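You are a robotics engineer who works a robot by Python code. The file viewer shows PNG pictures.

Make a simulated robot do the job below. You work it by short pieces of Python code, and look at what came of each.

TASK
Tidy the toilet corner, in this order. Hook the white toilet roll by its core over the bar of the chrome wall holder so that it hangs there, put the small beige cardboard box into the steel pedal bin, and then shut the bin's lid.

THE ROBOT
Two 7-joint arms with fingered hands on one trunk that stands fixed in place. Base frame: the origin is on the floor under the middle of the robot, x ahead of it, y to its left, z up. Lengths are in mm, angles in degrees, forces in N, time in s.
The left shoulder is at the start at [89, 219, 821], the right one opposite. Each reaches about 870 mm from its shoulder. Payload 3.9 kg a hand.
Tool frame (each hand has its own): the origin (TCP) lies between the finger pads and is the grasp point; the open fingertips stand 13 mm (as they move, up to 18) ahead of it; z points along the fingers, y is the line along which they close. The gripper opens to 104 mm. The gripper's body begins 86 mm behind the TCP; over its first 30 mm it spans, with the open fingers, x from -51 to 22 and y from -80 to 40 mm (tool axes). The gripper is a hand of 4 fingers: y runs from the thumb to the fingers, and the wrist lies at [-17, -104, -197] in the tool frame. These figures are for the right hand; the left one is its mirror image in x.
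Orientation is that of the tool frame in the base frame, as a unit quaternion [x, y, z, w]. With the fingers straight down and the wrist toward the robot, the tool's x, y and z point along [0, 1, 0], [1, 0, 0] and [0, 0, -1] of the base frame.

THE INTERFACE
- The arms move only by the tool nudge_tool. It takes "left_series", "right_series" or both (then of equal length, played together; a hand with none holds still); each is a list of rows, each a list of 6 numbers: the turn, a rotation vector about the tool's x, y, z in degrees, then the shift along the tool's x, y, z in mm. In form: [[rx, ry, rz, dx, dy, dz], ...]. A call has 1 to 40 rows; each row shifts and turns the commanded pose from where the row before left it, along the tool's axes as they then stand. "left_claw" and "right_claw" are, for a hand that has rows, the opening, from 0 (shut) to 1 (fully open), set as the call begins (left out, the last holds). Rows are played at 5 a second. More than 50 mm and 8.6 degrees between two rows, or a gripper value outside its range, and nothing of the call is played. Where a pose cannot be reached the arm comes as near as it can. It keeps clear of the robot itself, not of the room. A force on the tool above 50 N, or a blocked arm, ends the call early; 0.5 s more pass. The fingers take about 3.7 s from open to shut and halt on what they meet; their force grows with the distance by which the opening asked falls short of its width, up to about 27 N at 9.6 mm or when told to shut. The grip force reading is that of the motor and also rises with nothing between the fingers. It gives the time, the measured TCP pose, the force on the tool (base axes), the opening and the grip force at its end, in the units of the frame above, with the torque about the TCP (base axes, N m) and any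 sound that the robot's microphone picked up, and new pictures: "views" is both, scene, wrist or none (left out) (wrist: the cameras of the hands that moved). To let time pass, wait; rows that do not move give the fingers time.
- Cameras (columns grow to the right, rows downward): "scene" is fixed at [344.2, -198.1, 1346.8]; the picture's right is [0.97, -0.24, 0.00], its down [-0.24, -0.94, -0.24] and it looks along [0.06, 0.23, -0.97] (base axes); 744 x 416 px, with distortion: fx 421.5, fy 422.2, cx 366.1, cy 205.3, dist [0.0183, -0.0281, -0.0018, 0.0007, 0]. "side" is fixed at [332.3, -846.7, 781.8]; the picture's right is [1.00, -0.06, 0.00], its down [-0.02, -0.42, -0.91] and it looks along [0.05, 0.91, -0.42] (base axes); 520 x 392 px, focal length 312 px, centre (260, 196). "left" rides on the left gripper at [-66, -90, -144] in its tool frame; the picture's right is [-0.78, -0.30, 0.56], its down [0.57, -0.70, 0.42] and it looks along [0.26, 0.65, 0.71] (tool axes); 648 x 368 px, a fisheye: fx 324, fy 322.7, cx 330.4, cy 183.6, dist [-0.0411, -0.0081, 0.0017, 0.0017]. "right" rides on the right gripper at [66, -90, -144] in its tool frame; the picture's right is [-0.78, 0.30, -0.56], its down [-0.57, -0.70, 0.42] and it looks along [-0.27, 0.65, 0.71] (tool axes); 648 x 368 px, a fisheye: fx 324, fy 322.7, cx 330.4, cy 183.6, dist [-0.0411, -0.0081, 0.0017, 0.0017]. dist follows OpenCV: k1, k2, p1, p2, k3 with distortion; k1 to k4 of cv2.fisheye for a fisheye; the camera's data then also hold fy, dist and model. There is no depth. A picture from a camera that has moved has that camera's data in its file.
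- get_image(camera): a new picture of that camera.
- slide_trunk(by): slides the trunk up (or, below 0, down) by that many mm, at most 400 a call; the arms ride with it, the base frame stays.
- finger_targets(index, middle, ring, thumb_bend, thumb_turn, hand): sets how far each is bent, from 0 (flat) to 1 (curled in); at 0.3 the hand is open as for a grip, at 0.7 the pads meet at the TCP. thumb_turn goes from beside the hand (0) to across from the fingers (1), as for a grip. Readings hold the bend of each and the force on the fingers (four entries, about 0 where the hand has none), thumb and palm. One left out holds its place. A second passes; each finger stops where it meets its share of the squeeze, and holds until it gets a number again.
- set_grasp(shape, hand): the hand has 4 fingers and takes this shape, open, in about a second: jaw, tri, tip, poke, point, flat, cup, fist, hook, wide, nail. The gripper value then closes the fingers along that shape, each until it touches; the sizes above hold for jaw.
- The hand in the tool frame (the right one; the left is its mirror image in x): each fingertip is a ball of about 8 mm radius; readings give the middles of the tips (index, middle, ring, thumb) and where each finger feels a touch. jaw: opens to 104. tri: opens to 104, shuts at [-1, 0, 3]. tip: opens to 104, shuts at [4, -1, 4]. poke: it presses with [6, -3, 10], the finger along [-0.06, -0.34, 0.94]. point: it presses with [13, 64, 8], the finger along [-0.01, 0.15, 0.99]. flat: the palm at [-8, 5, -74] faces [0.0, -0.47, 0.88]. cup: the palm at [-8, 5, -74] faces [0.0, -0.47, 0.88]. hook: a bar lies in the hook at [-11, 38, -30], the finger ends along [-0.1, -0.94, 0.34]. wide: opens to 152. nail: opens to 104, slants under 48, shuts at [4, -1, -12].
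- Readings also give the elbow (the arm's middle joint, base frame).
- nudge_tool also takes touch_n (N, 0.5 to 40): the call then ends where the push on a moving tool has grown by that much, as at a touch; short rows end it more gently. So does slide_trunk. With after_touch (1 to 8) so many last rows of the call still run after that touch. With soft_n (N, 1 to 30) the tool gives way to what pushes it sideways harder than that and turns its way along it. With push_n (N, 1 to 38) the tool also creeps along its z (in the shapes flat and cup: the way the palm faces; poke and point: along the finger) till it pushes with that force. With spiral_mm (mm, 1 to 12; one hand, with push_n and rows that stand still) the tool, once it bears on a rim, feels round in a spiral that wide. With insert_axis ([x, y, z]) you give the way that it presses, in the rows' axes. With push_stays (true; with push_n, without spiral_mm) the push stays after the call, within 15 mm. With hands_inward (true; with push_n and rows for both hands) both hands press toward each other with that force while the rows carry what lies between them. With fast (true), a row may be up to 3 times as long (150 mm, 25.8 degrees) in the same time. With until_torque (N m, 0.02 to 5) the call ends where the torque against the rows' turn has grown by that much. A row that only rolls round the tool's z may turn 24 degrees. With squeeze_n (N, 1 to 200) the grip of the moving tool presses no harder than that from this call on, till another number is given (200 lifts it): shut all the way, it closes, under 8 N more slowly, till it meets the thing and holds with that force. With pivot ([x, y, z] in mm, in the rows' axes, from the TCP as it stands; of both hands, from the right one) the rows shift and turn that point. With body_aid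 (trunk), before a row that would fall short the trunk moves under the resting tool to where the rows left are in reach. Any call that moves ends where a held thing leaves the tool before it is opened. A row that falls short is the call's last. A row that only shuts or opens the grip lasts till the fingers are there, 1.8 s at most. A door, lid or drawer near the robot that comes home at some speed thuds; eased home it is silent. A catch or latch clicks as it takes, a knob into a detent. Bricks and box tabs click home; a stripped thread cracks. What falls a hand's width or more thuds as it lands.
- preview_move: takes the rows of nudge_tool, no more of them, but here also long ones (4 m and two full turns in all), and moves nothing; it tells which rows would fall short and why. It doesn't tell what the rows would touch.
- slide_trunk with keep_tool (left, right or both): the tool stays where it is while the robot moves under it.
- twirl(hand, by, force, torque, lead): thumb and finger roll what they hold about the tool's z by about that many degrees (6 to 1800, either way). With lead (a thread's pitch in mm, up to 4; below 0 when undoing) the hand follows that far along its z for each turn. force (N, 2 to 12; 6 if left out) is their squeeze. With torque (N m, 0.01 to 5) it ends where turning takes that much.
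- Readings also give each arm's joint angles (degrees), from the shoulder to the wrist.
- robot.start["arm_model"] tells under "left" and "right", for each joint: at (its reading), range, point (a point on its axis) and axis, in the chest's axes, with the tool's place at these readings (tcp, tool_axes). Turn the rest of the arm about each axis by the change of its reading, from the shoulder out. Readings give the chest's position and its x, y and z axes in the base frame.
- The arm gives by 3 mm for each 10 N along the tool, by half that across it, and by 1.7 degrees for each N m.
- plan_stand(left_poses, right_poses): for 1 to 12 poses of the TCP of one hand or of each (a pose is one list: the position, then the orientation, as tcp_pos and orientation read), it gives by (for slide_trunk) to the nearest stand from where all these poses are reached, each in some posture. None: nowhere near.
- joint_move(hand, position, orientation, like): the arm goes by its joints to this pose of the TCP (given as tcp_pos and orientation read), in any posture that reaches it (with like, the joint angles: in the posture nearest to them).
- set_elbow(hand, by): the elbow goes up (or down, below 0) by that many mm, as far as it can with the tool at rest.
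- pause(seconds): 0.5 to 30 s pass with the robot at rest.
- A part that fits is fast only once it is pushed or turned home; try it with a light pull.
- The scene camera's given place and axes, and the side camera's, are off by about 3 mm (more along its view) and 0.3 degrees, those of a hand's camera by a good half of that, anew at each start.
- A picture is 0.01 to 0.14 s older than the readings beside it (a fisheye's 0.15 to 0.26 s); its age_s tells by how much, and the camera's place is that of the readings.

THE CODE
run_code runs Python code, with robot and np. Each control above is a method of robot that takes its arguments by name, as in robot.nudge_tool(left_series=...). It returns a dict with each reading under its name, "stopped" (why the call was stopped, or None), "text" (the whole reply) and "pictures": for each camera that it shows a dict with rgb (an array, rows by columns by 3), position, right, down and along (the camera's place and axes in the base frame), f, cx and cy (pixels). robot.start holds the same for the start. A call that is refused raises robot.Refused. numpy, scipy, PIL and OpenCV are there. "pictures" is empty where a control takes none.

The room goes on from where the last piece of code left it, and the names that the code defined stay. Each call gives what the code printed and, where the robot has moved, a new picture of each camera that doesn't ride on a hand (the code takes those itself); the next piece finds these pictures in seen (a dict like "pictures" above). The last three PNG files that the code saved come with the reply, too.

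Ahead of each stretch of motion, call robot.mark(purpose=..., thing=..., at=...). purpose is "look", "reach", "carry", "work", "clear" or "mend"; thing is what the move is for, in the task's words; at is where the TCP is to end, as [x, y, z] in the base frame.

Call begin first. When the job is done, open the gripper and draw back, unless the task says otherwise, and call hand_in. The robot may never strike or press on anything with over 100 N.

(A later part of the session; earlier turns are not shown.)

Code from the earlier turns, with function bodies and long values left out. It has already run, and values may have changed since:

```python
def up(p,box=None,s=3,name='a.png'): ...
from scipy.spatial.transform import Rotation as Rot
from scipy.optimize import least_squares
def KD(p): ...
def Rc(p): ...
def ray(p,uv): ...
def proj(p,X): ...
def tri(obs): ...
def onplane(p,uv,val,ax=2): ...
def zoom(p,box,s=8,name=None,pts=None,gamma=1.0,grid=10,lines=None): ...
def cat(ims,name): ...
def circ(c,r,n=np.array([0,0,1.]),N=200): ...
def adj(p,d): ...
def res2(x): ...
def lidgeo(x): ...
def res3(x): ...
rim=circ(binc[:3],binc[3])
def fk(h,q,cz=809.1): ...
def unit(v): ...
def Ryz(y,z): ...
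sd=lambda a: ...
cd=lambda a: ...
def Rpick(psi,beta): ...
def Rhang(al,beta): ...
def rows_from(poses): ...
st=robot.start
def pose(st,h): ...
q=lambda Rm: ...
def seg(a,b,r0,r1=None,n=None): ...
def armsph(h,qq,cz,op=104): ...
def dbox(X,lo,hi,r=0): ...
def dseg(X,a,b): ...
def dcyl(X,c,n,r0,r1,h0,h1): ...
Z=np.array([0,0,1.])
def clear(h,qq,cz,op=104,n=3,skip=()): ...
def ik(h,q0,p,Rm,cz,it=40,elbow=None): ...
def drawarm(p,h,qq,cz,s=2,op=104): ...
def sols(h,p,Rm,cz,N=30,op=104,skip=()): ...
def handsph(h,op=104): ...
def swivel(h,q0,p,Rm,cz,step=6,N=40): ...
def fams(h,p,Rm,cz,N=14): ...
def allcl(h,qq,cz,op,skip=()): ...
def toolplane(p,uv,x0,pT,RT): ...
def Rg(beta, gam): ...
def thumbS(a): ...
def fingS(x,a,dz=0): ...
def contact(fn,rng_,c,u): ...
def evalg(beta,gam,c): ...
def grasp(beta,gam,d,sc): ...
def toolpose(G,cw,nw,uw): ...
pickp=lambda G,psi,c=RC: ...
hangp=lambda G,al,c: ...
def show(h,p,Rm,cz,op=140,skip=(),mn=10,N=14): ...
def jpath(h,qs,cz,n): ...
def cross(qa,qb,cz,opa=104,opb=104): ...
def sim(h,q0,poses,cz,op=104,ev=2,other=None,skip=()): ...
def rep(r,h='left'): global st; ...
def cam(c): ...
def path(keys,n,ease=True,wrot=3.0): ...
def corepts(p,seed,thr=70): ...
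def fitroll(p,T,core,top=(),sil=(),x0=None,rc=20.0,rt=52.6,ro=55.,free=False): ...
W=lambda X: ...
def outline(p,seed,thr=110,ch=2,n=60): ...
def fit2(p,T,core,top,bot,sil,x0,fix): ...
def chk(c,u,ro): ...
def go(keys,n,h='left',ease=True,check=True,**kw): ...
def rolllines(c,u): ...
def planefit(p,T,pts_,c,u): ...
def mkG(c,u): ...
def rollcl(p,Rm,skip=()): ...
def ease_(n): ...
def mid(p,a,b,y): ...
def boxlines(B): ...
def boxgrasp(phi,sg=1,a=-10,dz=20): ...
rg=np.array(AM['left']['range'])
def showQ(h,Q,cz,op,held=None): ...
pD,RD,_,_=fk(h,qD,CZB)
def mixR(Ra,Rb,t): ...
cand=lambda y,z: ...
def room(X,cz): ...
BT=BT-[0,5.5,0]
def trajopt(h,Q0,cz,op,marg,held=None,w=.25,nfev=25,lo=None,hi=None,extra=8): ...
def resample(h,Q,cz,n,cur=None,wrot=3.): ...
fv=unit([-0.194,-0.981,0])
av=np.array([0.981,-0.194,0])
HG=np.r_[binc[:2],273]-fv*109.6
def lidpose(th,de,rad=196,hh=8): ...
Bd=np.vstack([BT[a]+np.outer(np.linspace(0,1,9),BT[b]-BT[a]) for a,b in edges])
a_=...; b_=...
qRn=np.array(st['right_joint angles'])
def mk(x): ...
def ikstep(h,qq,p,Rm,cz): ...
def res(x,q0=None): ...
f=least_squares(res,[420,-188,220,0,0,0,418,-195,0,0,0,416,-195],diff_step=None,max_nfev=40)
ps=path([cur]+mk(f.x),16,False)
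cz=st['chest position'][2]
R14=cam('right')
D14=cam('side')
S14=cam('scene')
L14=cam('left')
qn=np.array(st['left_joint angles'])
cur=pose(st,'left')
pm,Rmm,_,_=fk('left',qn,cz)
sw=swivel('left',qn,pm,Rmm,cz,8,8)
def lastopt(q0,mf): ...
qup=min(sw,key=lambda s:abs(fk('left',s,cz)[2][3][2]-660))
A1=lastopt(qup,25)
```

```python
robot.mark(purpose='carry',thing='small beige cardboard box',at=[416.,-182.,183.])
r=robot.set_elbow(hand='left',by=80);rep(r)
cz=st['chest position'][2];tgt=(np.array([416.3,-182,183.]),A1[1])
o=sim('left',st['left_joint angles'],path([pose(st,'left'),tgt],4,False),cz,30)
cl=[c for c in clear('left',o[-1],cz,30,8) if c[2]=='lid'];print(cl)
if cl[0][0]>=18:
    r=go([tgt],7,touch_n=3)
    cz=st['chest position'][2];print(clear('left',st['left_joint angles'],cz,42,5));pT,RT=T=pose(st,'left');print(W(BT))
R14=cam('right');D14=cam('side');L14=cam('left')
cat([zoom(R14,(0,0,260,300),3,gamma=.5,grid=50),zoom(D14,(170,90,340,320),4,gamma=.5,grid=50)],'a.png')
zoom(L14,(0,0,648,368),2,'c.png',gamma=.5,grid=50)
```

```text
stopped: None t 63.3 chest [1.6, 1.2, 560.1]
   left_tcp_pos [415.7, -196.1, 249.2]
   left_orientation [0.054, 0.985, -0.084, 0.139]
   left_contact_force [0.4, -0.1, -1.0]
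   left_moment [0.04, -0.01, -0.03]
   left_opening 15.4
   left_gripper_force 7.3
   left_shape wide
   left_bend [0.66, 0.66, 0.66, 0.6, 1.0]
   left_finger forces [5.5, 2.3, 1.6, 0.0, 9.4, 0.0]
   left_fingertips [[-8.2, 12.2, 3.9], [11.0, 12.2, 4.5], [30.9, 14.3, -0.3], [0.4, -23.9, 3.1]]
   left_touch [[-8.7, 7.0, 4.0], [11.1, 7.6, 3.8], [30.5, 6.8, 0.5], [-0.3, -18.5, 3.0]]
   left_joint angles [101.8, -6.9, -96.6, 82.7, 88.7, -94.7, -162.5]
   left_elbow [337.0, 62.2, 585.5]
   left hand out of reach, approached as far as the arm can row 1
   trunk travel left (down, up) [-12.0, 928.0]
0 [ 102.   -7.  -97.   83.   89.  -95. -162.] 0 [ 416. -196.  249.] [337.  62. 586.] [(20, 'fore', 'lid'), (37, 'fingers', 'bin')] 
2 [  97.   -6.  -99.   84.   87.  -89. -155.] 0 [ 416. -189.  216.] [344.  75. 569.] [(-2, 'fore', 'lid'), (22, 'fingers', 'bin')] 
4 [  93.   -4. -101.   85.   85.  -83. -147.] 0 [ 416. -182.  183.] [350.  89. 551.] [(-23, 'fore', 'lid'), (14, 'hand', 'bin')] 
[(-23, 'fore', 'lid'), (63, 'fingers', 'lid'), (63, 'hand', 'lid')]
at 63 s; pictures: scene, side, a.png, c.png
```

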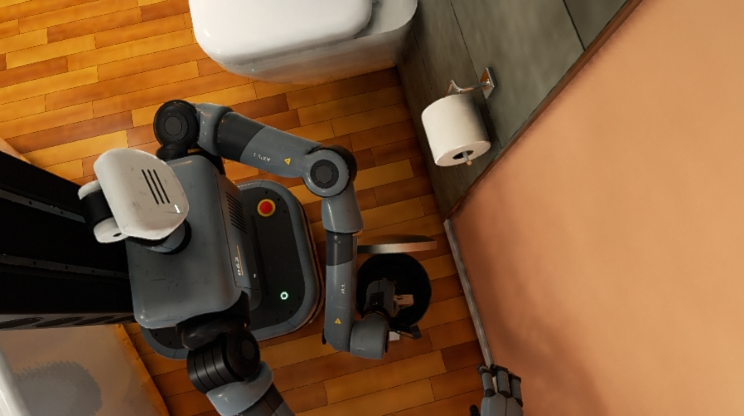

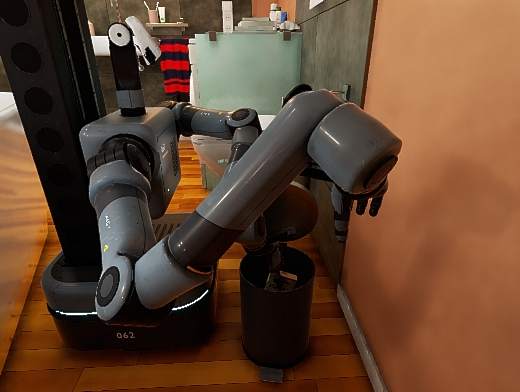

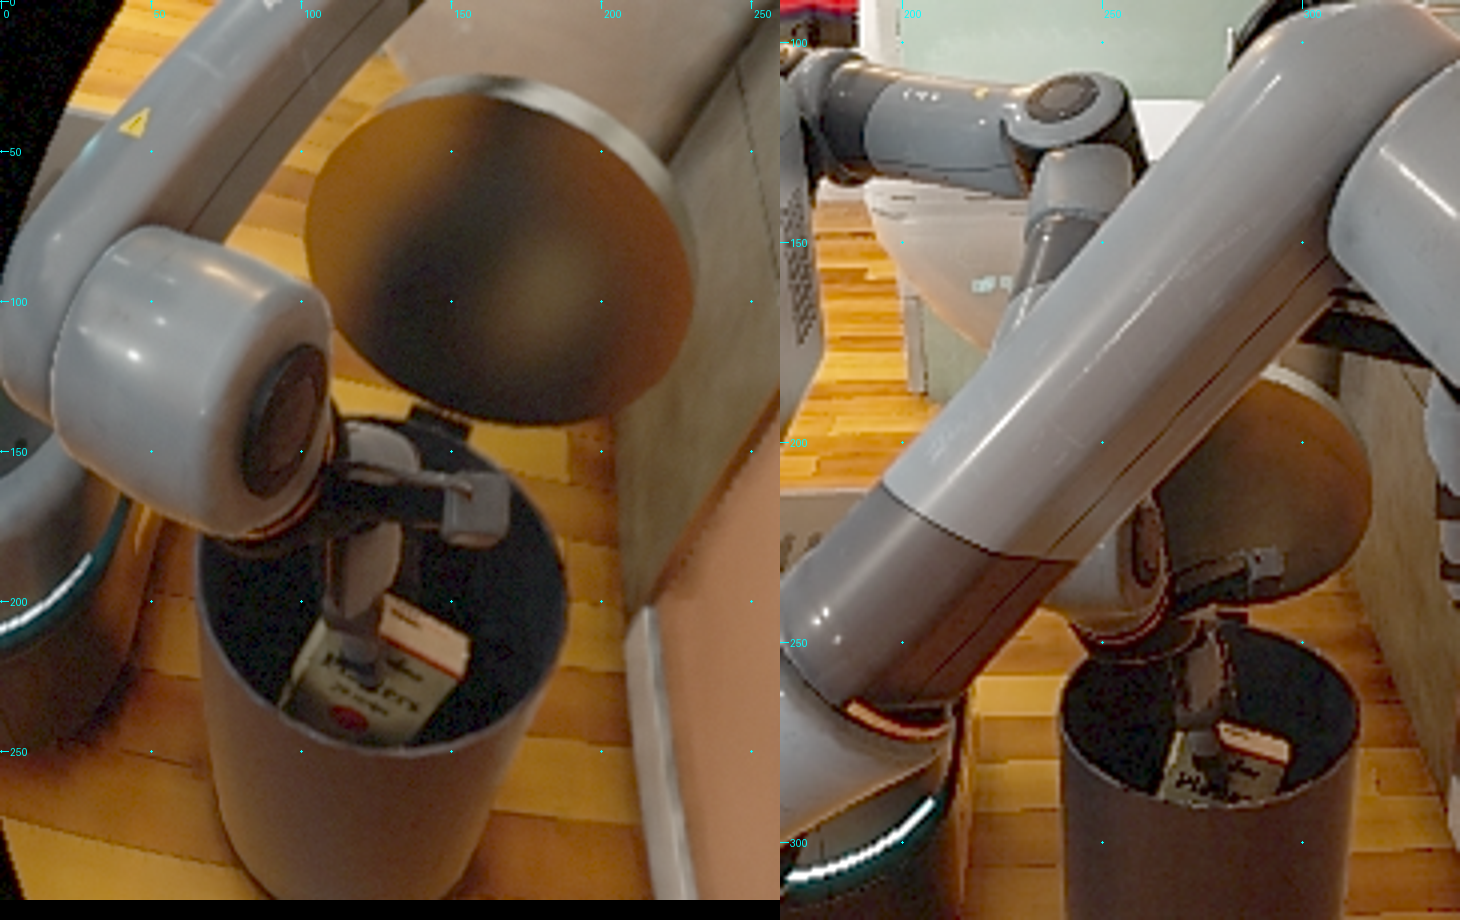

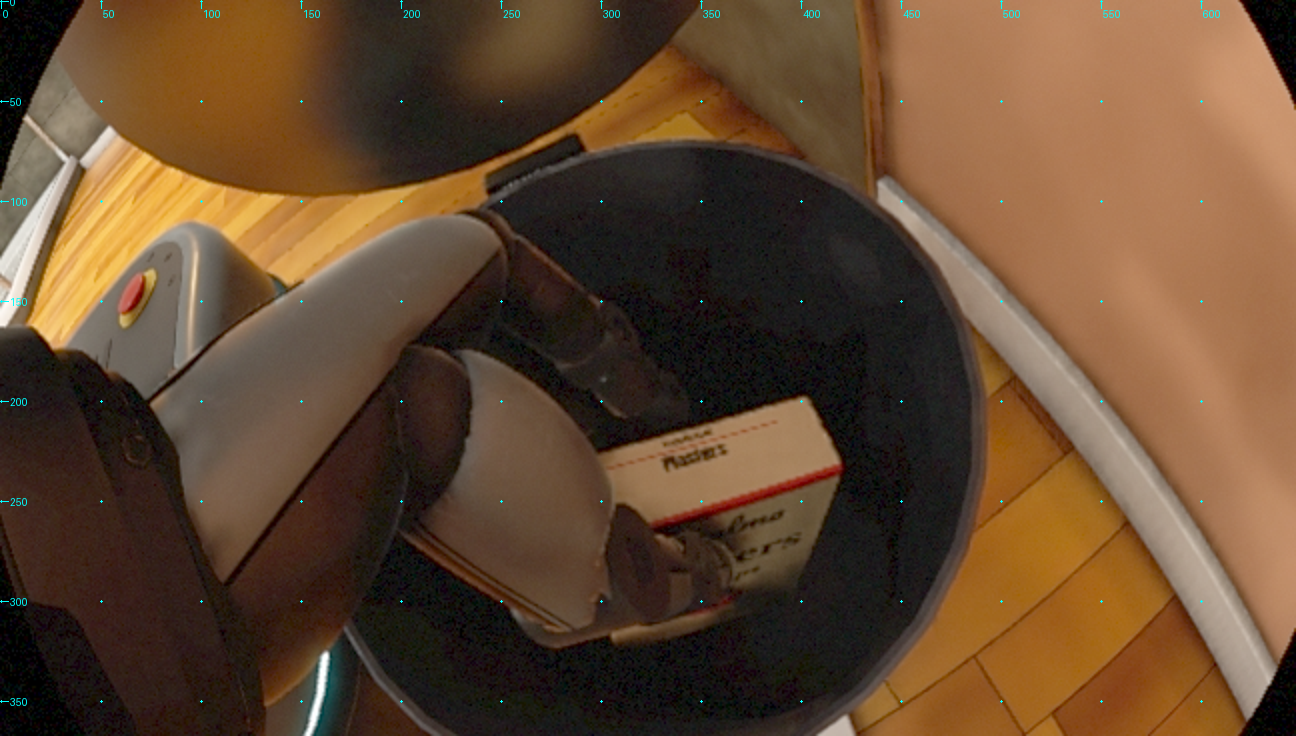

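```python
robot.mark(purpose='clear',thing='small beige cardboard box',at=[416.,-196.,250.])
r=robot.nudge_tool(left_series=[[0]*6]*2,left_claw=0.27);rep(r)
R15=cam('right');S15=cam('scene');L15=cam('left')
cat([zoom(R15,(0,0,260,300),3,gamma=.5,grid=50),zoom(S15,(330,220,460,360),6,gamma=.4,grid=50)],'a.png')
zoom(L15,(0,0,648,368),2,'c.png',gamma=.45,grid=50)
```

```text
stopped: None t 64.8 chest [1.6, 1.3, 560.2]
   left_tcp_pos [415.8, -196.0, 249.7]
   left_orientation [0.054, 0.985, -0.084, 0.139]
   left_contact_force [-0.6, 0.1, -0.1]
   left_mean force [0.01, -0.01, -0.28]
   left_moment [-0.01, -0.02, -0.02]
   left_opening 39.1
   left_gripper_force 0.1
   left_shape wide
   left_bend [0.54, 0.54, 0.54, 0.56, 1.0]
   left_finger forces [0.0, 0.0, 0.0, 0.1, 0.0, 0.1]
   left_fingertips [[-9.1, 28.4, 4.5], [10.7, 28.8, 4.1], [31.7, 27.7, 1.0], [-0.3, -30.1, 3.5]]
   left_joint angles [101.8, -6.9, -96.5, 82.7, 88.7, -94.7, -162.6]
   left_elbow [336.1, 59.8, 585.3]
   left joints allow a turn about the tool's z of [0.0, -250.0]
   trunk travel left (down, up) [-12.0, 928.0]
   heard thud
at 65 s; pictures: scene, side, a.png, c.png
```

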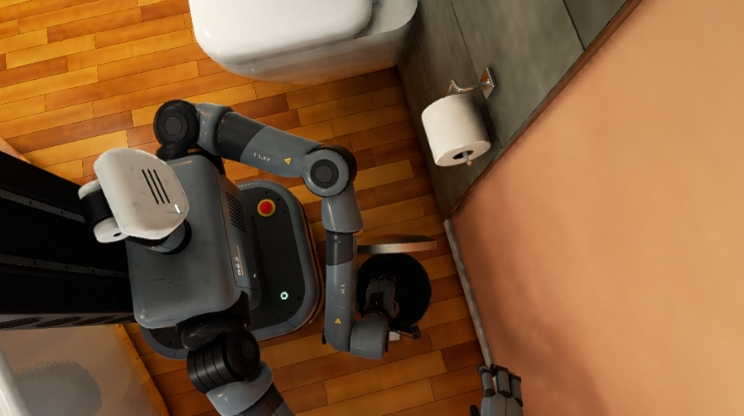

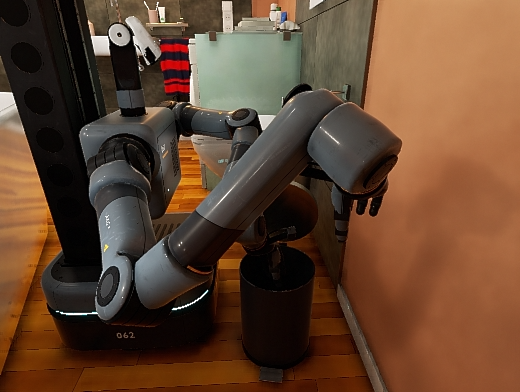

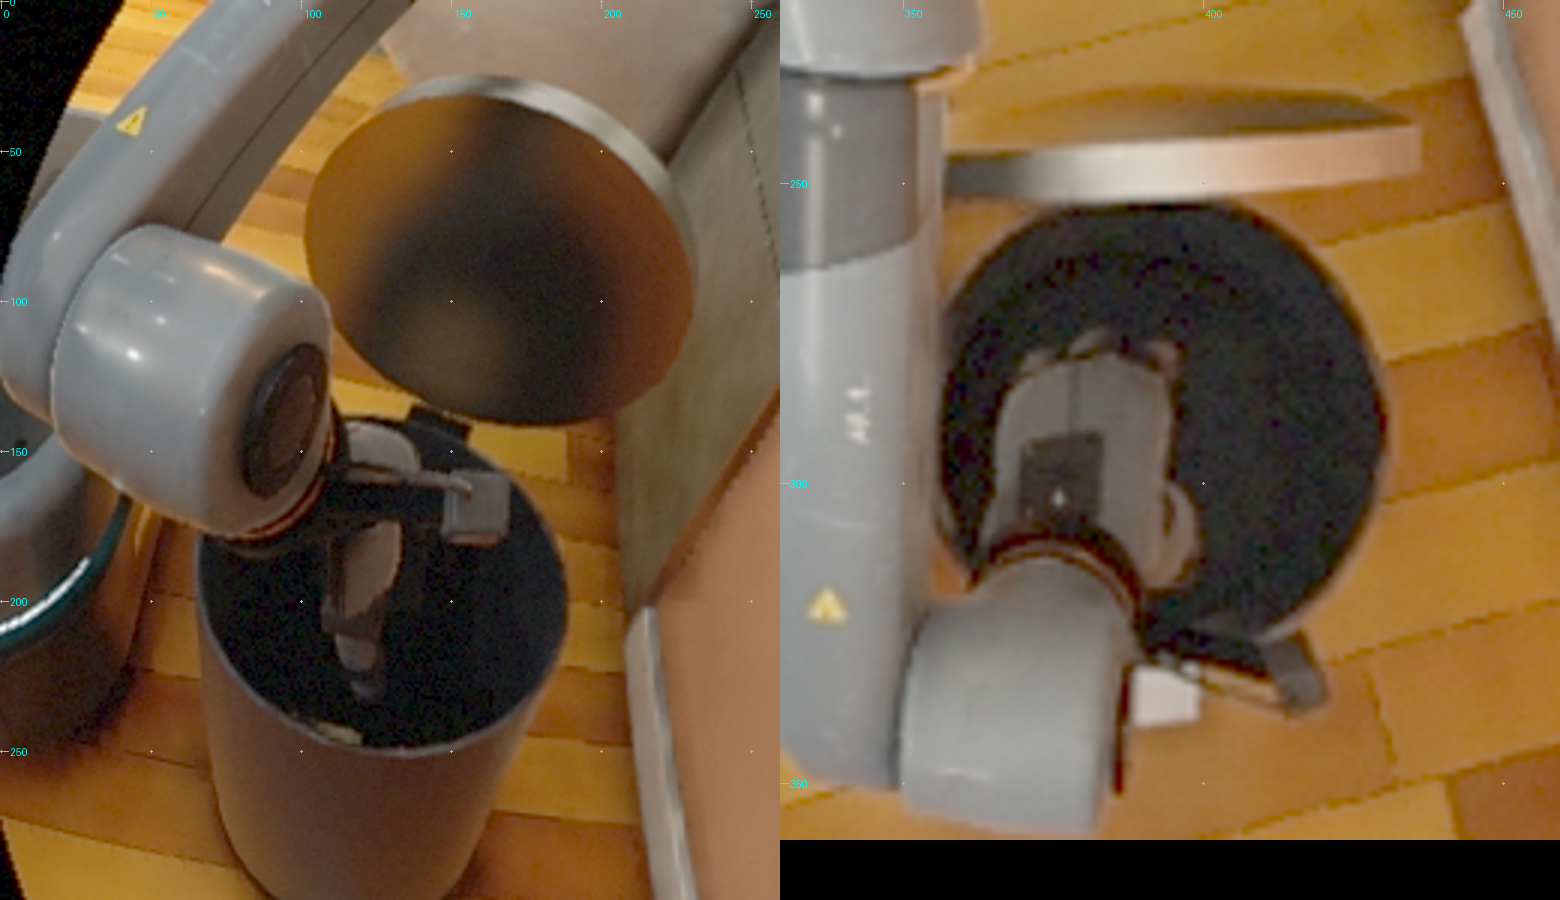

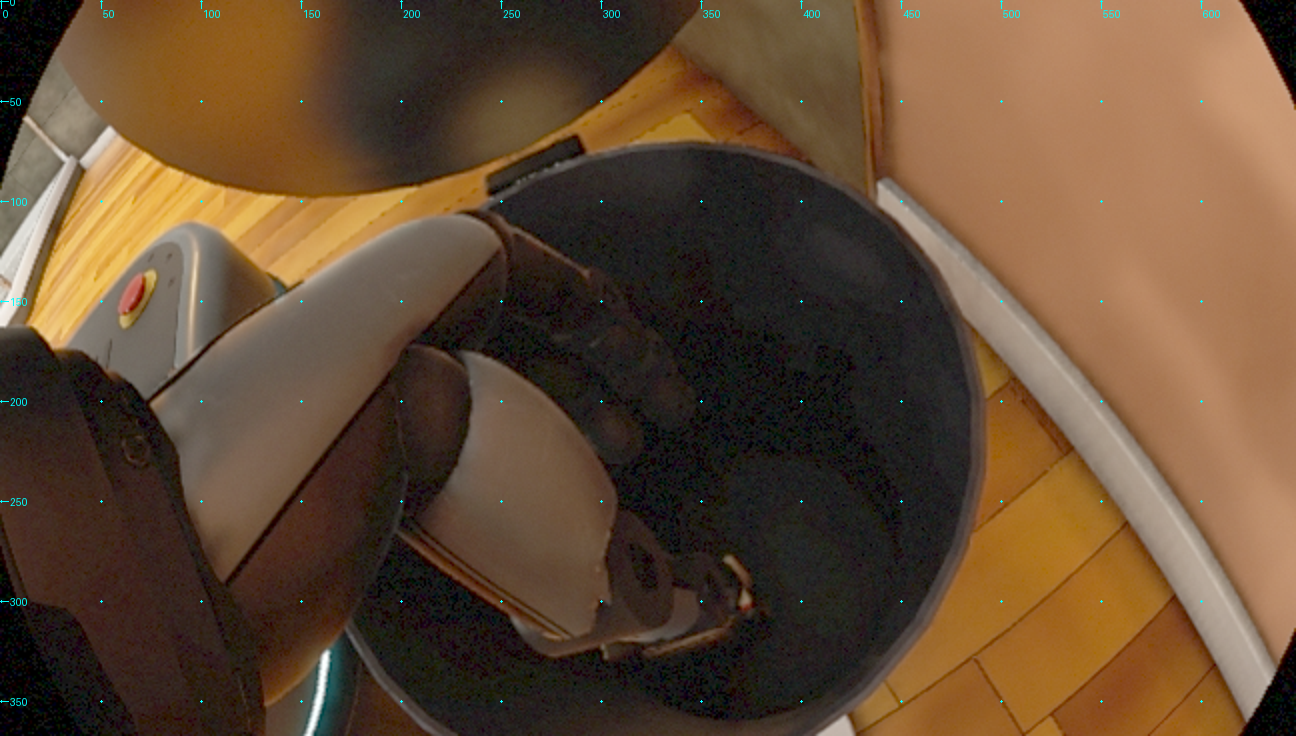

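```python
cz=st['chest position'][2];qn=np.array(st['left_joint angles']);cur=pose(st,'left');qRn=np.array(st['right_joint angles']);curR=pose(st,'right')
Rl=Ryz([.62,.75,-.2],[.25,-.42,-.87])
keysL=[(np.array([416,-200,350.]),mixR(cur[1],Rl,.1)),(np.array([416,-202,460.]),mixR(cur[1],Rl,.3)),(np.array([425,-140,570.]),mixR(cur[1],Rl,.6)),(np.array([445,45,615.]),Rl)]
PL=path([cur]+keysL,22);oL=sim('left',qn,PL,cz,41,other=qRn)
print(robot.preview_move(left_series=rows_from(PL))['text'])
DE0,DE1=-12,16
arc=[lidpose(th,de) for th,de in zip(np.linspace(79.5,7,10),np.linspace(DE0,DE1,10))]
PRr=path([curR,lidpose(79.5,DE0,240)],6)+arc
_=sim('right',qRn,PRr,cz,40,skip=('lid',),other=oL[-1])
PLl=PL[::2]+[PL[-1]]*(len(PRr)-1);PRr2=[curR]*11+PRr
print(robot.preview_move(left_series=rows_from(PLl),right_series=rows_from(PRr2))['text'])
```

```text
0 [ 102.   -7.  -97.   83.   89.  -95. -162.] 0 [ 416. -196.  250.] [337.  63. 586.] [(20, 'fore', 'lid'), (35, 'thumb', 'bin')] 104
2 [ 104.   -5.  -94.   85.   90.  -96. -163.] 0 [ 416. -197.  276.] [339.  67. 601.] [(34, 'thumb', 'bin'), (36, 'fore', 'lid')] 95
4 [ 108.   -1.  -89.   88.   92. -100. -164.] 0 [ 416. -199.  326.] [342.  77. 627.] [(55, 'fingers', 'lid'), (57, 'hand', 'lid')] 83
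6 [ 111.    2.  -84.   91.   94. -103. -167.] 0 [ 416. -201.  380.] [341.  87. 655.] [(46, 'fingers', 'lid'), (47, 'hand', 'lid')] 83
8 [ 115.    6.  -79.   93.   95. -106. -170.] 0 [ 416. -202.  435.] [338.  98. 681.] [(37, 'fingers', 'lid'), (50, 'hand', 'lid')] 96
10 [ 112.    9.  -71.   97.   91. -114. -171.] 11 [ 417. -197.  488.] [347. 116. 677.] [(39, 'fingers', 'lid'), (74, 'hand', 'lid')] 117
12 [ 115.   18.  -68.  106.   94. -114. -171.] 28 [ 421. -170.  541.] [345. 153. 710.] [(41, 'fingers', 'lid'), (72, 'fore', 'head')] 153
14 [ 116.   26.  -66.  115.   96. -114. -171.] 44 [ 426. -134.  573.] [344. 193. 725.] [(41, 'wrist', 'head'), (45, 'fore', 'head')] 186
16 [ 114.   34.  -63.  123.   96. -114. -171.] 61 [431. -93. 592.] [342. 234. 729.] [(21, 'wrist', 'head'), (25, 'fore', 'head')] 214
18 [ 112.   43.  -60.  132.   97. -114. -171.] 81 [436. -41. 607.] [334. 279. 729.] [(10, 'wrist', 'head'), (14, 'fore', 'head')] 244
20 [ 110.   52.  -57.  141.   97. -114. -171.] 104 [442.  14. 614.] [322. 322. 724.] [(-1, 'wrist', 'head'), (3, 'fore', 'head')] 270
22 [ 108.   56.  -56.  143.   97. -114. -171.] 120 [445.  45. 615.] [314. 344. 718.] [(3, 'wrist', 'head'), (7, 'fore', 'head')] 286
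left hand would fall short: row 10, 11, 12, 13, 14, 15, 16, 17, 19, 20, 21 (row 10: joint 6, 7 at its end (1 is at the shoulder); short by 17.0 mm and 2.0 degrees; another posture of the arm reaches the last pose; with body_aid the robot looks for a place from which the rows are in reach)
left fingertips at the last pose, as now bent (base frame): [[472.0, 61.0, 611.0], [458.0, 71.0, 602.0], [441.0, 82.0, 595.0], [429.0, 21.0, 619.0]]
0 [  23.   65.   24.   99.  108. -100.  -32.] 0 [ 506. -391.  526.] [ 176. -482.  473.] [(89, 'fingers', 'wall'), (101, 'hand', 'wall')] 286
2 [ 20.  60.  24. 114. 110. -95. -25.] 0 [ 480. -301.  522.] [ 171. -472.  446.] [(117, 'fingers', 'wall'), (127, 'hand', 'wall')] 222
4 [ 20.  55.  17. 128. 110. -87. -18.] 0 [ 450. -192.  517.] [ 181. -458.  427.] [(151, 'fingers', 'wall'), (157, 'hand', 'wall')] 112
6 [ 25.  52.   6. 136. 105. -79. -13.] 0 [ 424. -101.  514.] [ 206. -442.  421.] [(122, 'fingers', 'roll'), (147, 'fingers', 'holder')] 36
8 [ 11.  48.  10. 138. 105. -76. -24.] 0 [ 421. -120.  464.] [ 151. -440.  383.] [(153, 'fingers', 'roll'), (179, 'hand', 'roll')] 70
10 [ -1.  41.  21. 134. 114. -79. -39.] 0 [ 411. -170.  442.] [  92. -421.  349.] [(162, 'thumb', 'bin'), (170, 'elbow', 'base')] 115
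12 [ -8.  34.  27. 127. 122. -84. -52.] 0 [ 403. -211.  406.] [  54. -394.  326.] [(111, 'thumb', 'bin'), (135, 'elbow', 'base')] 174
14 [-11.  27.  28. 116. 128. -91. -64.] 0 [ 397. -242.  359.] [  38. -368.  310.] [(57, 'thumb', 'bin'), (105, 'elbow', 'base')] 232
16 [-10.  22.  27. 102. 131. -98. -75.] 0 [ 393. -258.  306.] [  42. -346.  298.] [(1, 'thumb', 'bin'), (54, 'fingers', 'bin')] 285
left hand would fall short: row 5, 6, 7, 8, 9, 10, 11, 12, 13, 14, 15, 16, 17, 18, 19, 20, 21, 22, 23, 24, 25, 26, 27 (row 5: joint 6, 7 at its end (1 is at the shoulder); short by 16.0 mm and 1.0 degrees; another posture of the arm reaches the last pose; with body_aid the robot looks for a place from which the rows are in reach)
left fingertips at the last pose, as now bent (base frame): [[471.0, 61.0, 611.0], [457.0, 71.0, 602.0], [440.0, 82.0, 595.0], [428.0, 21.0, 619.0]]
right fingertips at the last pose, as now bent (base frame): [[387.0, -238.0, 337.0], [408.0, -242.0, 337.0], [429.0, -249.0, 340.0], [391.0, -268.0, 270.0]]
at 65 s; pictures: scene, side
```

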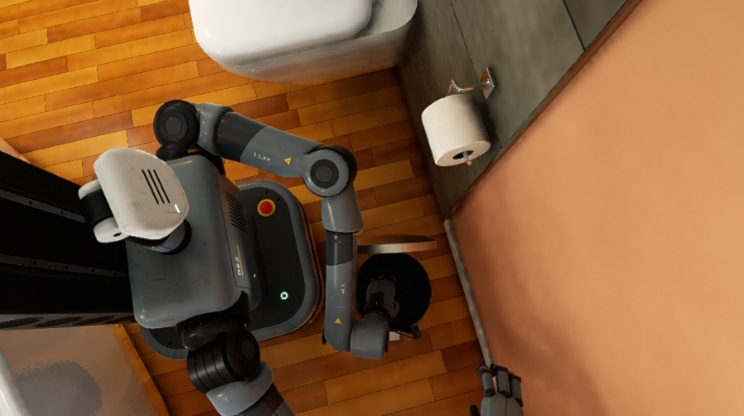

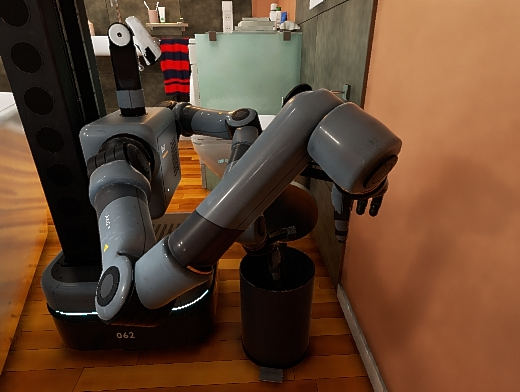

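```python
for qq in([125,60,-75,108,100,-85,-150],[130,62,-80,112,105,-85,-145],[130,65,-85,115,110,-85,-140],[128,60,-85,110,115,-80,-140],[125,65,-90,115,115,-75,-135]):
    showQ('left',[np.array(qq,float)],cz,41)
q1_,e=ik('left',[115,5,-88,94,100,-92,-158],np.array([416,-201,380.]),mixR(cur[1],RD,.5),cz)
q2_,e=ik('left',[122,18,-80,100,105,-92,-158],np.array([418,-198,480.]),ps[2][1],cz)
qE=np.array([128,62,-85,112,114,-80,-140.])
Q0=jpath('left',[qn,q1_,q2_,qE],cz,16);showQ('left',Q0,cz,41)
PL=resample('left',Q0,cz,22,cur);oL=sim('left',qn,PL,cz,41,other=qRn)
print(robot.preview_move(left_series=rows_from(PL))['text'])
print([cross(oL[-1],s,cz,41,57) for s in _])
```

```text
[ 125.   60.  -75.  108.  100.  -85. -150.] [561.  -6. 726.] [405.  31. 881.] [(53, 'fingers', 'roll'), (76, 'fingers', 'wall')] 
[ 130.   62.  -80.  112.  105.  -85. -145.] [540.   4. 707.] [389.  28. 870.] [(41, 'fingers', 'roll'), (74, 'fingers', 'holder')] 
[ 130.   65.  -85.  115.  110.  -85. -140.] [537.  39. 658.] [407.  47. 839.] [(5, 'fingers', 'roll'), (34, 'thumb', 'roll')] 
[ 128.   60.  -85.  110.  115.  -80. -140.] [542.  -1. 635.] [431.  29. 827.] [(-4, 'fingers', 'roll'), (35, 'thumb', 'roll')] 
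[ 125.   65.  -90.  115.  115.  -75. -135.] [549.  37. 581.] [452.  65. 779.] [(-19, 'thumb', 'roll'), (-6, 'fingers', 'roll')] 
[ 102.   -7.  -96.   83.   89.  -95. -163.] [ 416. -196.  251.] [ 335. -261.  448.] [(21, 'fore', 'lid'), (35, 'thumb', 'bin')] 
[ 105.   -4.  -94.   85.   92.  -95. -164.] [ 419. -196.  279.] [ 342. -259.  479.] [(36, 'thumb', 'bin'), (39, 'fore', 'lid')] 
[ 108.   -1.  -92.   87.   95.  -95. -165.] [ 420. -197.  307.] [ 346. -255.  510.] [(50, 'thumb', 'bin'), (55, 'fingers', 'lid')] 
[ 112.    2.  -90.   89.   98.  -95. -165.] [ 419. -198.  337.] [ 346. -251.  542.] [(50, 'fingers', 'lid'), (50, 'hand', 'lid')] 
[ 114.    5.  -87.   91.  101.  -94. -165.] [ 417. -200.  368.] [ 344. -245.  574.] [(44, 'fingers', 'lid'), (44, 'hand', 'lid')] 
[ 117.    8.  -85.   94.  102.  -94. -164.] [ 415. -202.  399.] [ 338. -237.  605.] [(38, 'hand', 'lid'), (39, 'fingers', 'lid')] 
[ 119.   12.  -83.   97.  103.  -93. -162.] [ 414. -203.  430.] [ 331. -227.  636.] [(34, 'fingers', 'lid'), (39, 'hand', 'lid')] 
[ 121.   16.  -81.  100.  103.  -92. -159.] [ 415. -202.  460.] [ 326. -215.  664.] [(30, 'fingers', 'lid'), (49, 'hand', 'lid')] 
[ 123.   20.  -80.  103.  104.  -91. -156.] [ 420. -196.  489.] [ 325. -199.  691.] [(32, 'fingers', 'lid'), (63, 'hand', 'lid')] 
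[ 124.   24.  -79.  105.  104.  -90. -154.] [ 430. -184.  515.] [ 329. -180.  714.] [(39, 'fingers', 'lid'), (70, 'upper', 'head')] 
[ 125.   29.  -79.  107.  105.  -88. -151.] [ 443. -168.  539.] [ 338. -159.  736.] [(45, 'fingers', 'lid'), (73, 'upper', 'head')] 
[ 126.   34.  -79.  108.  107.  -87. -149.] [ 458. -148.  561.] [ 350. -134.  756.] [(50, 'fingers', 'lid'), (77, 'upper', 'head')] 
[ 127.   39.  -80.  109.  108.  -86. -147.] [ 476. -123.  581.] [ 365. -106.  774.] [(61, 'fingers', 'lid'), (82, 'upper', 'head')] 
[ 127.   45.  -81.  110.  109.  -84. -145.] [494. -94. 598.] [382. -75. 790.] [(76, 'fingers', 'lid'), (79, 'fingers', 'roll')] 
[ 128.   51.  -82.  111.  111.  -83. -143.] [511. -62. 613.] [398. -40. 804.] [(51, 'fingers', 'roll'), (77, 'fingers', 'holder')] 
[ 128.   56.  -84.  111.  112.  -81. -142.] [527. -28. 626.] [413.  -2. 817.] [(20, 'fingers', 'roll'), (50, 'fingers', 'holder')] 
[ 128.   62.  -85.  112.  114.  -80. -140.] [540.   9. 637.] [426.  37. 827.] [(-9, 'fingers', 'roll'), (28, 'thumb', 'roll')] 
0 [ 102.   -7.  -97.   83.   89.  -95. -162.] 0 [ 416. -196.  250.] [337.  63. 586.] [(20, 'fore', 'lid'), (35, 'thumb', 'bin')] 104
2 [ 103.   -4.  -94.   85.   90.  -96. -164.] 0 [ 418. -196.  275.] [342.  71. 600.] [(33, 'fore', 'lid'), (35, 'thumb', 'bin')] 101
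4 [ 106.    1.  -88.   88.   93.  -99. -165.] 0 [ 419. -198.  328.] [348.  88. 626.] [(51, 'hand', 'lid'), (52, 'fingers', 'lid')] 90
6 [ 109.    6.  -82.   93.   95. -100. -163.] 0 [ 415. -201.  386.] [351. 107. 654.] [(40, 'hand', 'lid'), (41, 'fingers', 'lid')] 97
8 [ 112.   12.  -76.   99.   96. -100. -159.] 0 [ 414. -203.  443.] [351. 129. 679.] [(32, 'fingers', 'lid'), (43, 'hand', 'lid')] 123
10 [ 113.   18.  -72.  104.   96. -100. -154.] 0 [ 422. -193.  495.] [351. 157. 699.] [(33, 'fingers', 'lid'), (65, 'hand', 'lid')] 124
12 [ 113.   26.  -69.  107.   96.  -99. -149.] 0 [ 442. -169.  538.] [351. 193. 711.] [(45, 'fingers', 'lid'), (86, 'hand', 'lid')] 127
14 [ 112.   33.  -66.  109.   97.  -99. -145.] 0 [ 467. -135.  571.] [349. 230. 716.] [(54, 'fingers', 'lid'), (95, 'upper', 'head')] 151
16 [ 110.   40.  -64.  110.   98.  -99. -142.] 0 [493. -96. 597.] [344. 267. 716.] [(75, 'fingers', 'lid'), (80, 'fingers', 'roll')] 194
18 [ 108.   47.  -62.  111.   99.  -98. -139.] 0 [516. -53. 617.] [335. 304. 713.] [(42, 'fingers', 'roll'), (68, 'fingers', 'holder')] 248
20 [ 106.   54.  -59.  112.  100.  -97. -136.] 0 [533. -12. 631.] [324. 335. 709.] [(6, 'fingers', 'roll'), (42, 'fingers', 'holder')] 299
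22 [ 105.   57.  -58.  112.  101.  -96. -135.] 0 [540.   9. 637.] [317. 350. 706.] [(-9, 'fingers', 'roll'), (28, 'thumb', 'roll')] 325
every row is in reach
left fingertips at the last pose, as now bent (base frame): [[539.0, 26.0, 613.0], [527.0, 10.0, 610.0], [513.0, -6.0, 609.0], [555.0, -4.0, 661.0]]
[329, 293, 242, 193, 148, 101, 75, 93, 118, 148, 179, 210, 241, 272, 301, 327, 352]
at 65 s; pictures: scene, side
```

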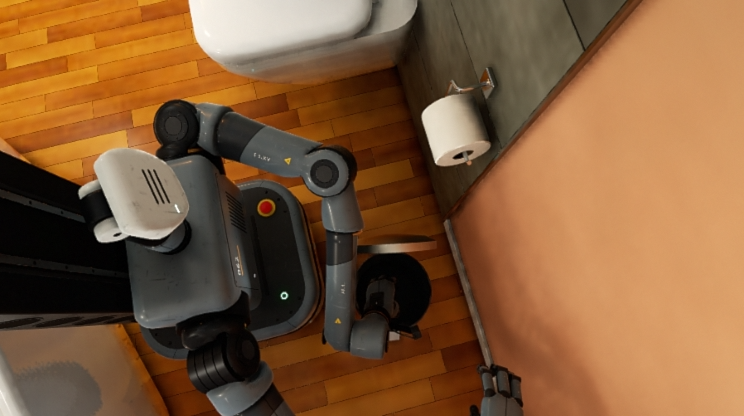

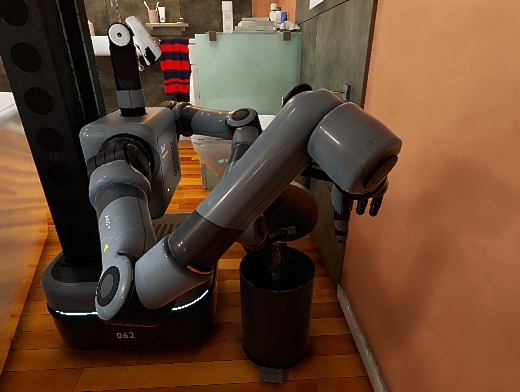

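```python
qE0=np.array([133,57,-77,112,103,-82,-150.]);pE,RE,_1,_2=fk('left',qE0,cz);print(pE)
qE,e=ik('left',qE0,np.array([505,-15,740.]),RE,cz)
Q0=jpath('left',[qn,q1_,q2_,qE],cz,16)
PL=resample('left',Q0,cz,22,cur);oL=sim('left',qn,PL,cz,41,other=qRn)
pv=robot.preview_move(left_series=rows_from(PL))['text'];print(pv)
cr=[cross(oL[-1],s,cz,41,57) for s in _];print(cr)
acl=[clear('left',s,cz,41,1)[0][0] for s in oL]
if 'every row is in reach' in pv and min(acl[2:])>=28 and min(cr)>70:
    robot.mark(purpose='clear',thing='small beige cardboard box',at=[505.,-15.,740.])
    r=robot.nudge_tool(left_series=rows_from(PL));rep(r)
    R16=cam('right');S16=cam('scene');L16=cam('left');ln=[a_,b_,rim]
    cat([zoom(R16,(0,0,260,340),2.5,gamma=.5,grid=50,lines=ln),zoom(S16,(330,220,460,360),6,gamma=.5,grid=50,lines=ln)],'a.png')
    zoom(L16,(0,0,648,368),2,'c.png',gamma=.6,grid=50,lines=ln)
```

```text
[507.31 -62.4  735.18]
0 [ 102.   -7.  -97.   83.   89.  -95. -162.] 0 [ 416. -196.  250.] [337.  63. 586.] [(20, 'fore', 'lid'), (35, 'thumb', 'bin')] 104
2 [ 103.   -4.  -94.   85.   90.  -96. -164.] 0 [ 419. -196.  276.] [342.  71. 600.] [(34, 'fore', 'lid'), (35, 'thumb', 'bin')] 101
4 [ 106.    1.  -87.   89.   93.  -99. -165.] 0 [ 419. -198.  330.] [348.  88. 627.] [(51, 'hand', 'lid'), (52, 'fingers', 'lid')] 90
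6 [ 110.    7.  -81.   94.   95. -100. -163.] 0 [ 415. -202.  391.] [351. 109. 656.] [(39, 'hand', 'lid'), (40, 'fingers', 'lid')] 99
8 [ 112.   13.  -76.   99.   96. -100. -158.] 0 [ 414. -202.  448.] [351. 132. 681.] [(30, 'fingers', 'lid'), (44, 'hand', 'lid')] 126
10 [ 114.   19.  -71.  104.   95. -100. -154.] 0 [ 423. -192.  504.] [350. 161. 702.] [(38, 'fingers', 'lid'), (71, 'hand', 'lid')] 123
12 [ 114.   27.  -68.  108.   95.  -99. -152.] 0 [ 439. -173.  556.] [348. 195. 718.] [(58, 'fingers', 'lid'), (87, 'upper', 'head')] 129
14 [ 114.   34.  -64.  110.   95.  -99. -151.] 0 [ 458. -146.  604.] [342. 230. 729.] [(85, 'fingers', 'lid'), (86, 'wrist', 'head')] 155
16 [ 114.   41.  -61.  113.   94.  -99. -150.] 0 [ 476. -112.  649.] [334. 267. 735.] [(93, 'wrist', 'head'), (97, 'fore', 'head')] 202
18 [ 113.   48.  -58.  114.   94.  -98. -151.] 0 [491. -73. 690.] [322. 303. 737.] [(86, 'fingers', 'roll'), (98, 'wrist', 'head')] 258
20 [ 112.   55.  -54.  116.   94.  -98. -151.] 0 [501. -35. 724.] [308. 335. 737.] [(82, 'fingers', 'roll'), (101, 'wrist', 'head')] 312
22 [ 111.   58.  -53.  117.   94.  -97. -151.] 0 [505. -15. 740.] [300. 350. 735.] [(87, 'fingers', 'roll'), (101, 'wrist', 'head')] 334
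every row is in reach
left fingertips at the last pose, as now bent (base frame): [[517.0, 3.0, 720.0], [503.0, -8.0, 710.0], [486.0, -18.0, 703.0], [507.0, -34.0, 764.0]]
[339, 305, 256, 212, 173, 142, 120, 148, 175, 201, 228, 257, 288, 320, 351, 382, 411]
stopped: None t 69.6 chest [-0.6, 0.7, 559.7]
   left_tcp_pos [506.3, -15.3, 742.1]
   left_orientation [-0.158, 0.806, -0.443, 0.358]
   left_contact_force [-0.2, 0.4, 0.3]
   left_moment [-0.01, 0.0, 0.03]
   left_opening 39.1
   left_gripper_force 0.1
   left_shape wide
   left_bend [0.54, 0.54, 0.54, 0.56, 1.0]
   left_finger forces [0.0, 0.0, 0.0, 0.1, 0.0, 0.0]
   left_fingertips [[-9.4, 29.2, 5.1], [10.7, 28.8, 4.1], [31.7, 27.7, 1.0], [0.1, -28.7, 3.0]]
   left_joint angles [116.3, 60.9, -58.3, 116.3, 97.0, -93.2, -152.1]
   left_elbow [284.2, 354.1, 750.9]
   left joints allow a turn about the tool's z of [40.0, -160.0]
   trunk travel left (down, up) [-12.0, 928.0]
at 70 s; pictures: scene, side, a.png, c.png
```

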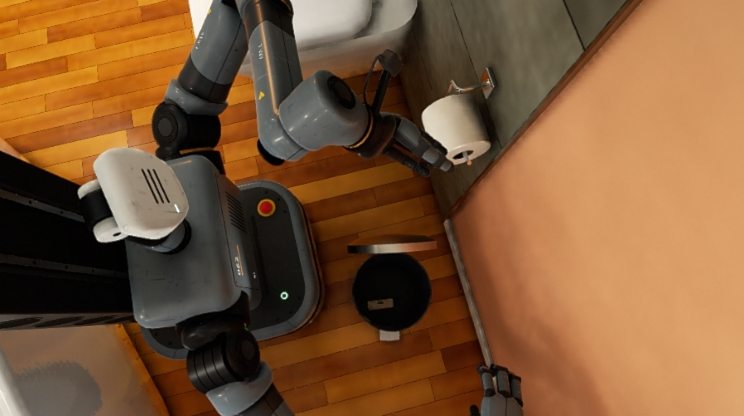

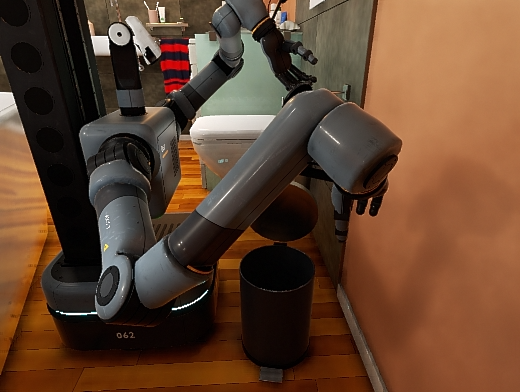

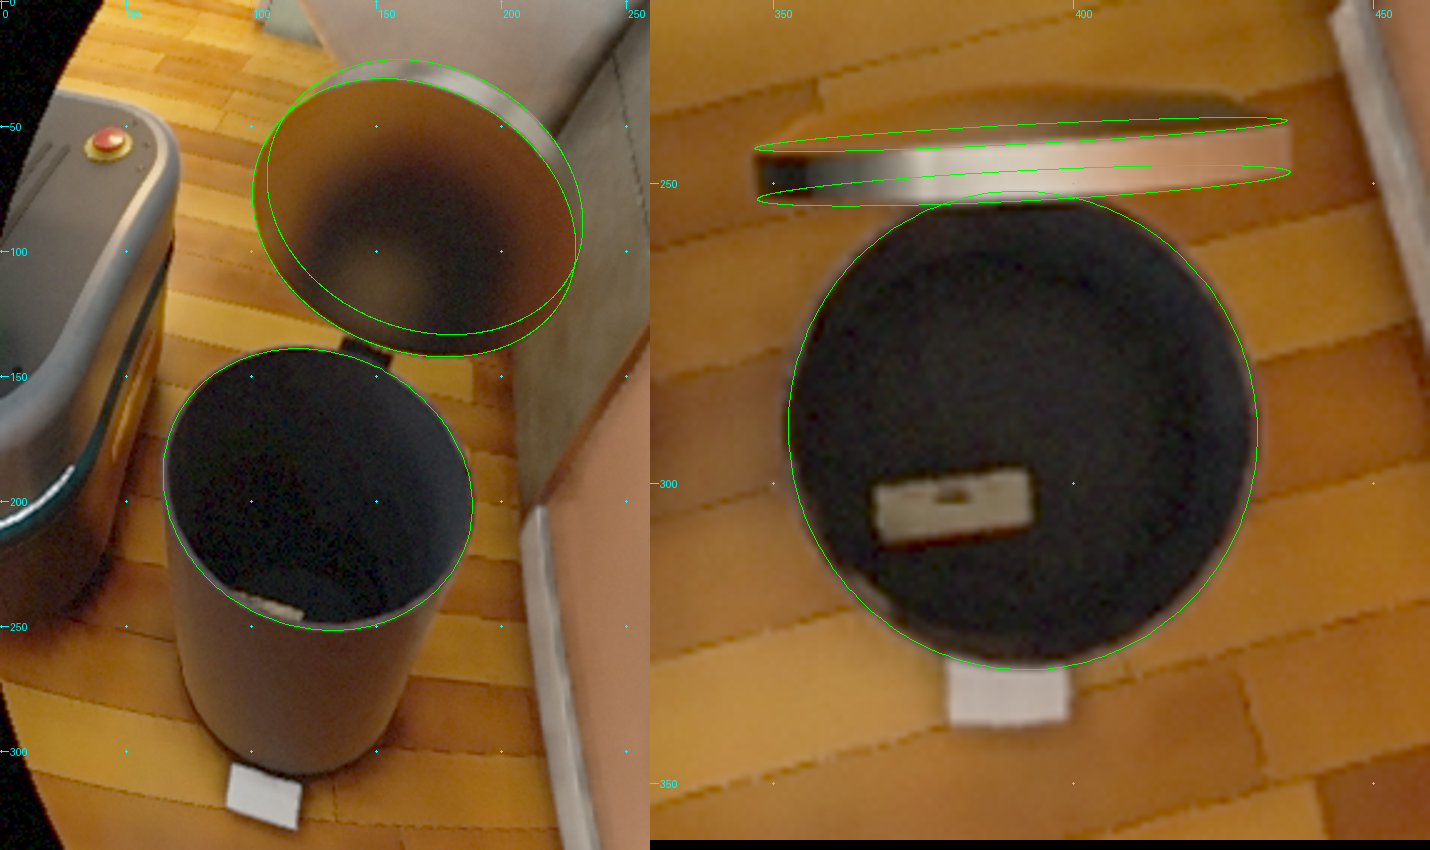

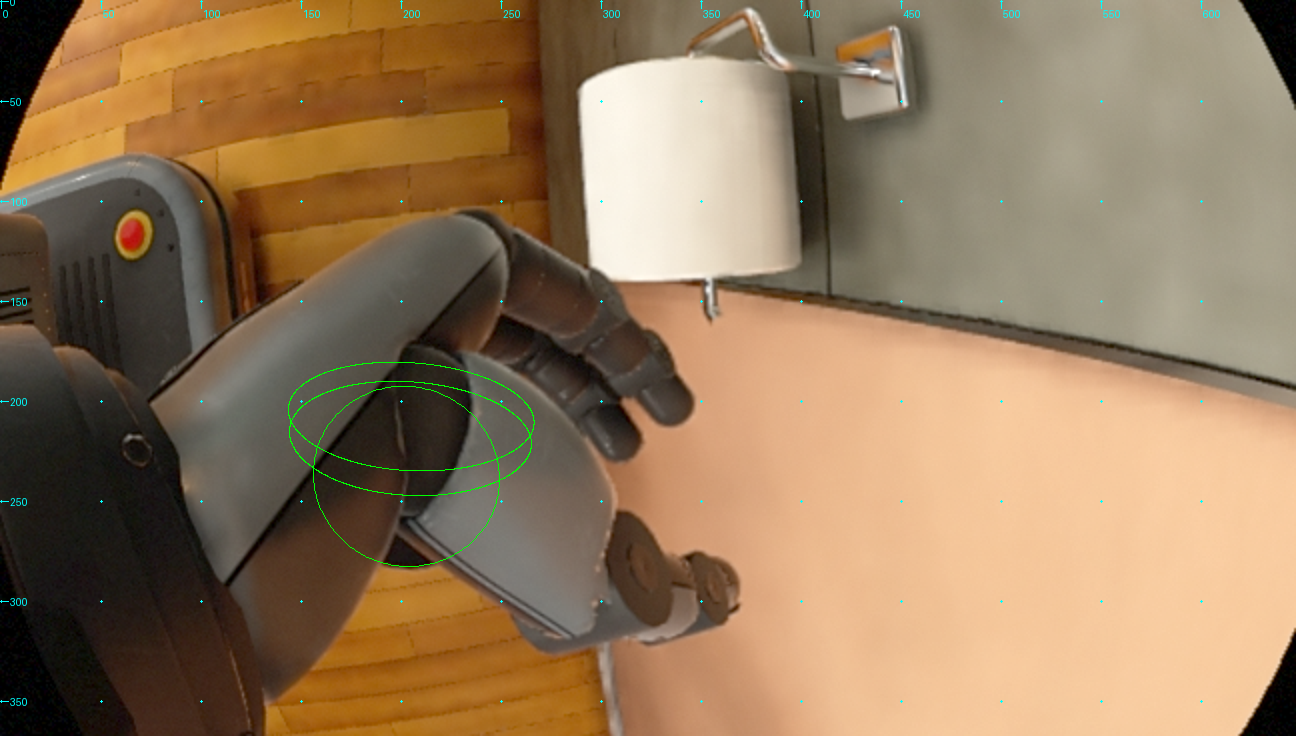

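```python
HH=11.
pL0=lidpose(79.5,DE0,232,HH);pv_=lidpose(72,DE0-5,262,HH)
robot.mark(purpose='reach',thing="bin's lid",at=[float(v) for v in lidpose(79.5,DE0,194,HH)[0].round()])
PP=path([pose(st,'right'),pv_,pL0],14);cz=st['chest position'][2]
o=sim('right',st['right_joint angles'],PP,cz,45,ev=1,other=np.array(st['left_joint angles']))
if min(clear('right',s,cz,45,1)[0][0] for s in o)>=12:
    r=go([pv_,pL0],14,h='right',right_claw=0.43)
    pT,RT=T=pose(st,'right');ft=W(st['right_fingertips'])
    def lidco(X,th):
        v=np.array(X)-HG;return np.c_[v@av,v@(fv*cd(th)+Z*sd(th)),v@(-fv*sd(th)+Z*cd(th))]
    print(lidco(ft,79.5))
    R17=cam('right');S17=cam('scene');D17=cam('side');ln=[a_,b_,rim]
    zoom(R17,(120,80,520,368),3,'a.png',gamma=.6,grid=20,lines=ln)
    cat([zoom(S17,(330,200,460,340),6,gamma=.6,grid=50,lines=ln),zoom(D17,(220,120,340,260),6,gamma=.6,grid=50,lines=ln)],'b.png')
```

```text
0 [  23.   65.   24.   99.  108. -100.  -32.] 0 [ 506. -391.  526.] [ 176. -482.  473.] [(88, 'fingers', 'wall'), (101, 'hand', 'wall')] 334
1 [ 21.  64.  26. 102. 109. -99. -30.] 0 [ 498. -378.  526.] [ 171. -481.  466.] [(97, 'fingers', 'wall'), (109, 'hand', 'wall')] 321
2 [ 19.  61.  28. 107. 111. -98. -28.] 0 [ 485. -355.  526.] [ 164. -478.  453.] [(111, 'fingers', 'wall'), (123, 'hand', 'wall')] 299
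3 [ 16.  58.  31. 112. 113. -96. -27.] 0 [ 470. -327.  527.] [ 157. -472.  435.] [(128, 'fingers', 'wall'), (140, 'hand', 'wall')] 274
4 [ 14.  55.  32. 117. 115. -94. -26.] 0 [ 457. -300.  528.] [ 152. -464.  417.] [(142, 'fingers', 'wall'), (154, 'hand', 'wall')] 252
5 [ 12.  51.  33. 121. 116. -92. -25.] 0 [ 446. -274.  528.] [ 148. -454.  401.] [(139, 'fingers', 'lid'), (155, 'fingers', 'wall')] 231
6 [ 11.  48.  33. 125. 117. -89. -25.] 0 [ 437. -249.  528.] [ 145. -444.  386.] [(119, 'fingers', 'lid'), (157, 'thumb', 'lid')] 212
7 [ 10.  45.  32. 128. 118. -87. -26.] 0 [ 430. -225.  528.] [ 144. -435.  374.] [(102, 'fingers', 'lid'), (133, 'thumb', 'lid')] 195
8 [ 10.  43.  30. 130. 118. -85. -26.] 0 [ 424. -202.  528.] [ 144. -427.  366.] [(86, 'fingers', 'lid'), (111, 'thumb', 'lid')] 178
9 [ 11.  42.  27. 132. 117. -83. -26.] 0 [ 421. -180.  528.] [ 148. -423.  363.] [(72, 'fingers', 'lid'), (90, 'thumb', 'lid')] 160
10 [ 12.  42.  24. 134. 115. -81. -24.] 0 [ 418. -158.  528.] [ 155. -423.  365.] [(62, 'fingers', 'lid'), (71, 'thumb', 'lid')] 141
11 [ 15.  44.  20. 136. 113. -79. -21.] 0 [ 418. -137.  528.] [ 167. -428.  376.] [(54, 'thumb', 'lid'), (55, 'fingers', 'lid')] 121
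12 [ 19.  48.  14. 137. 109. -79. -18.] 0 [ 419. -118.  522.] [ 183. -435.  393.] [(37, 'thumb', 'lid'), (43, 'fingers', 'lid')] 107
13 [ 22.  50.   8. 137. 106. -78. -15.] 0 [ 423. -104.  512.] [ 197. -439.  408.] [(22, 'thumb', 'lid'), (32, 'fingers', 'lid')] 103
14 [ 25.  51.   5. 137. 104. -78. -14.] 0 [425. -97. 506.] [ 205. -440.  416.] [(13, 'thumb', 'lid'), (28, 'fingers', 'lid')] 104
stopped: None t 72.9 chest [-0.6, 0.7, 559.7]
   right_tcp_pos [426.7, -95.0, 506.4]
   right_orientation [0.096, 0.976, 0.192, 0.018]
   right_contact_force [-0.2, 0.3, -0.5]
   right_moment [-0.02, 0.0, -0.03]
   right_opening 44.3
   right_gripper_force 0.0
   right_shape jaw
   right_bend [0.53, 0.53, 0.53, 0.52, 1.0]
   right_finger forces [0.1, 0.0, 0.0, 0.1, 0.0, 0.0]
   right_fingertips [[9.1, 29.8, 4.4], [-10.7, 29.5, 4.9], [-32.1, 30.8, 1.5], [0.0, -31.3, 2.7]]
   right_joint angles [25.3, 50.7, 4.6, 136.7, 102.9, -79.0, -13.2]
   right_elbow [209.3, -437.5, 414.0]
   right joints allow a turn about the tool's z of [20.0, -180.0]
   trunk travel left (down, up) [-12.0, 928.0]
[[-12.07 236.83  42.59]
 [  7.73 236.25  42.39]
 [ 29.13 239.81  42.95]
 [ -3.04 226.04 -17.58]]
at 73 s; pictures: scene, side, a.png, b.png
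```

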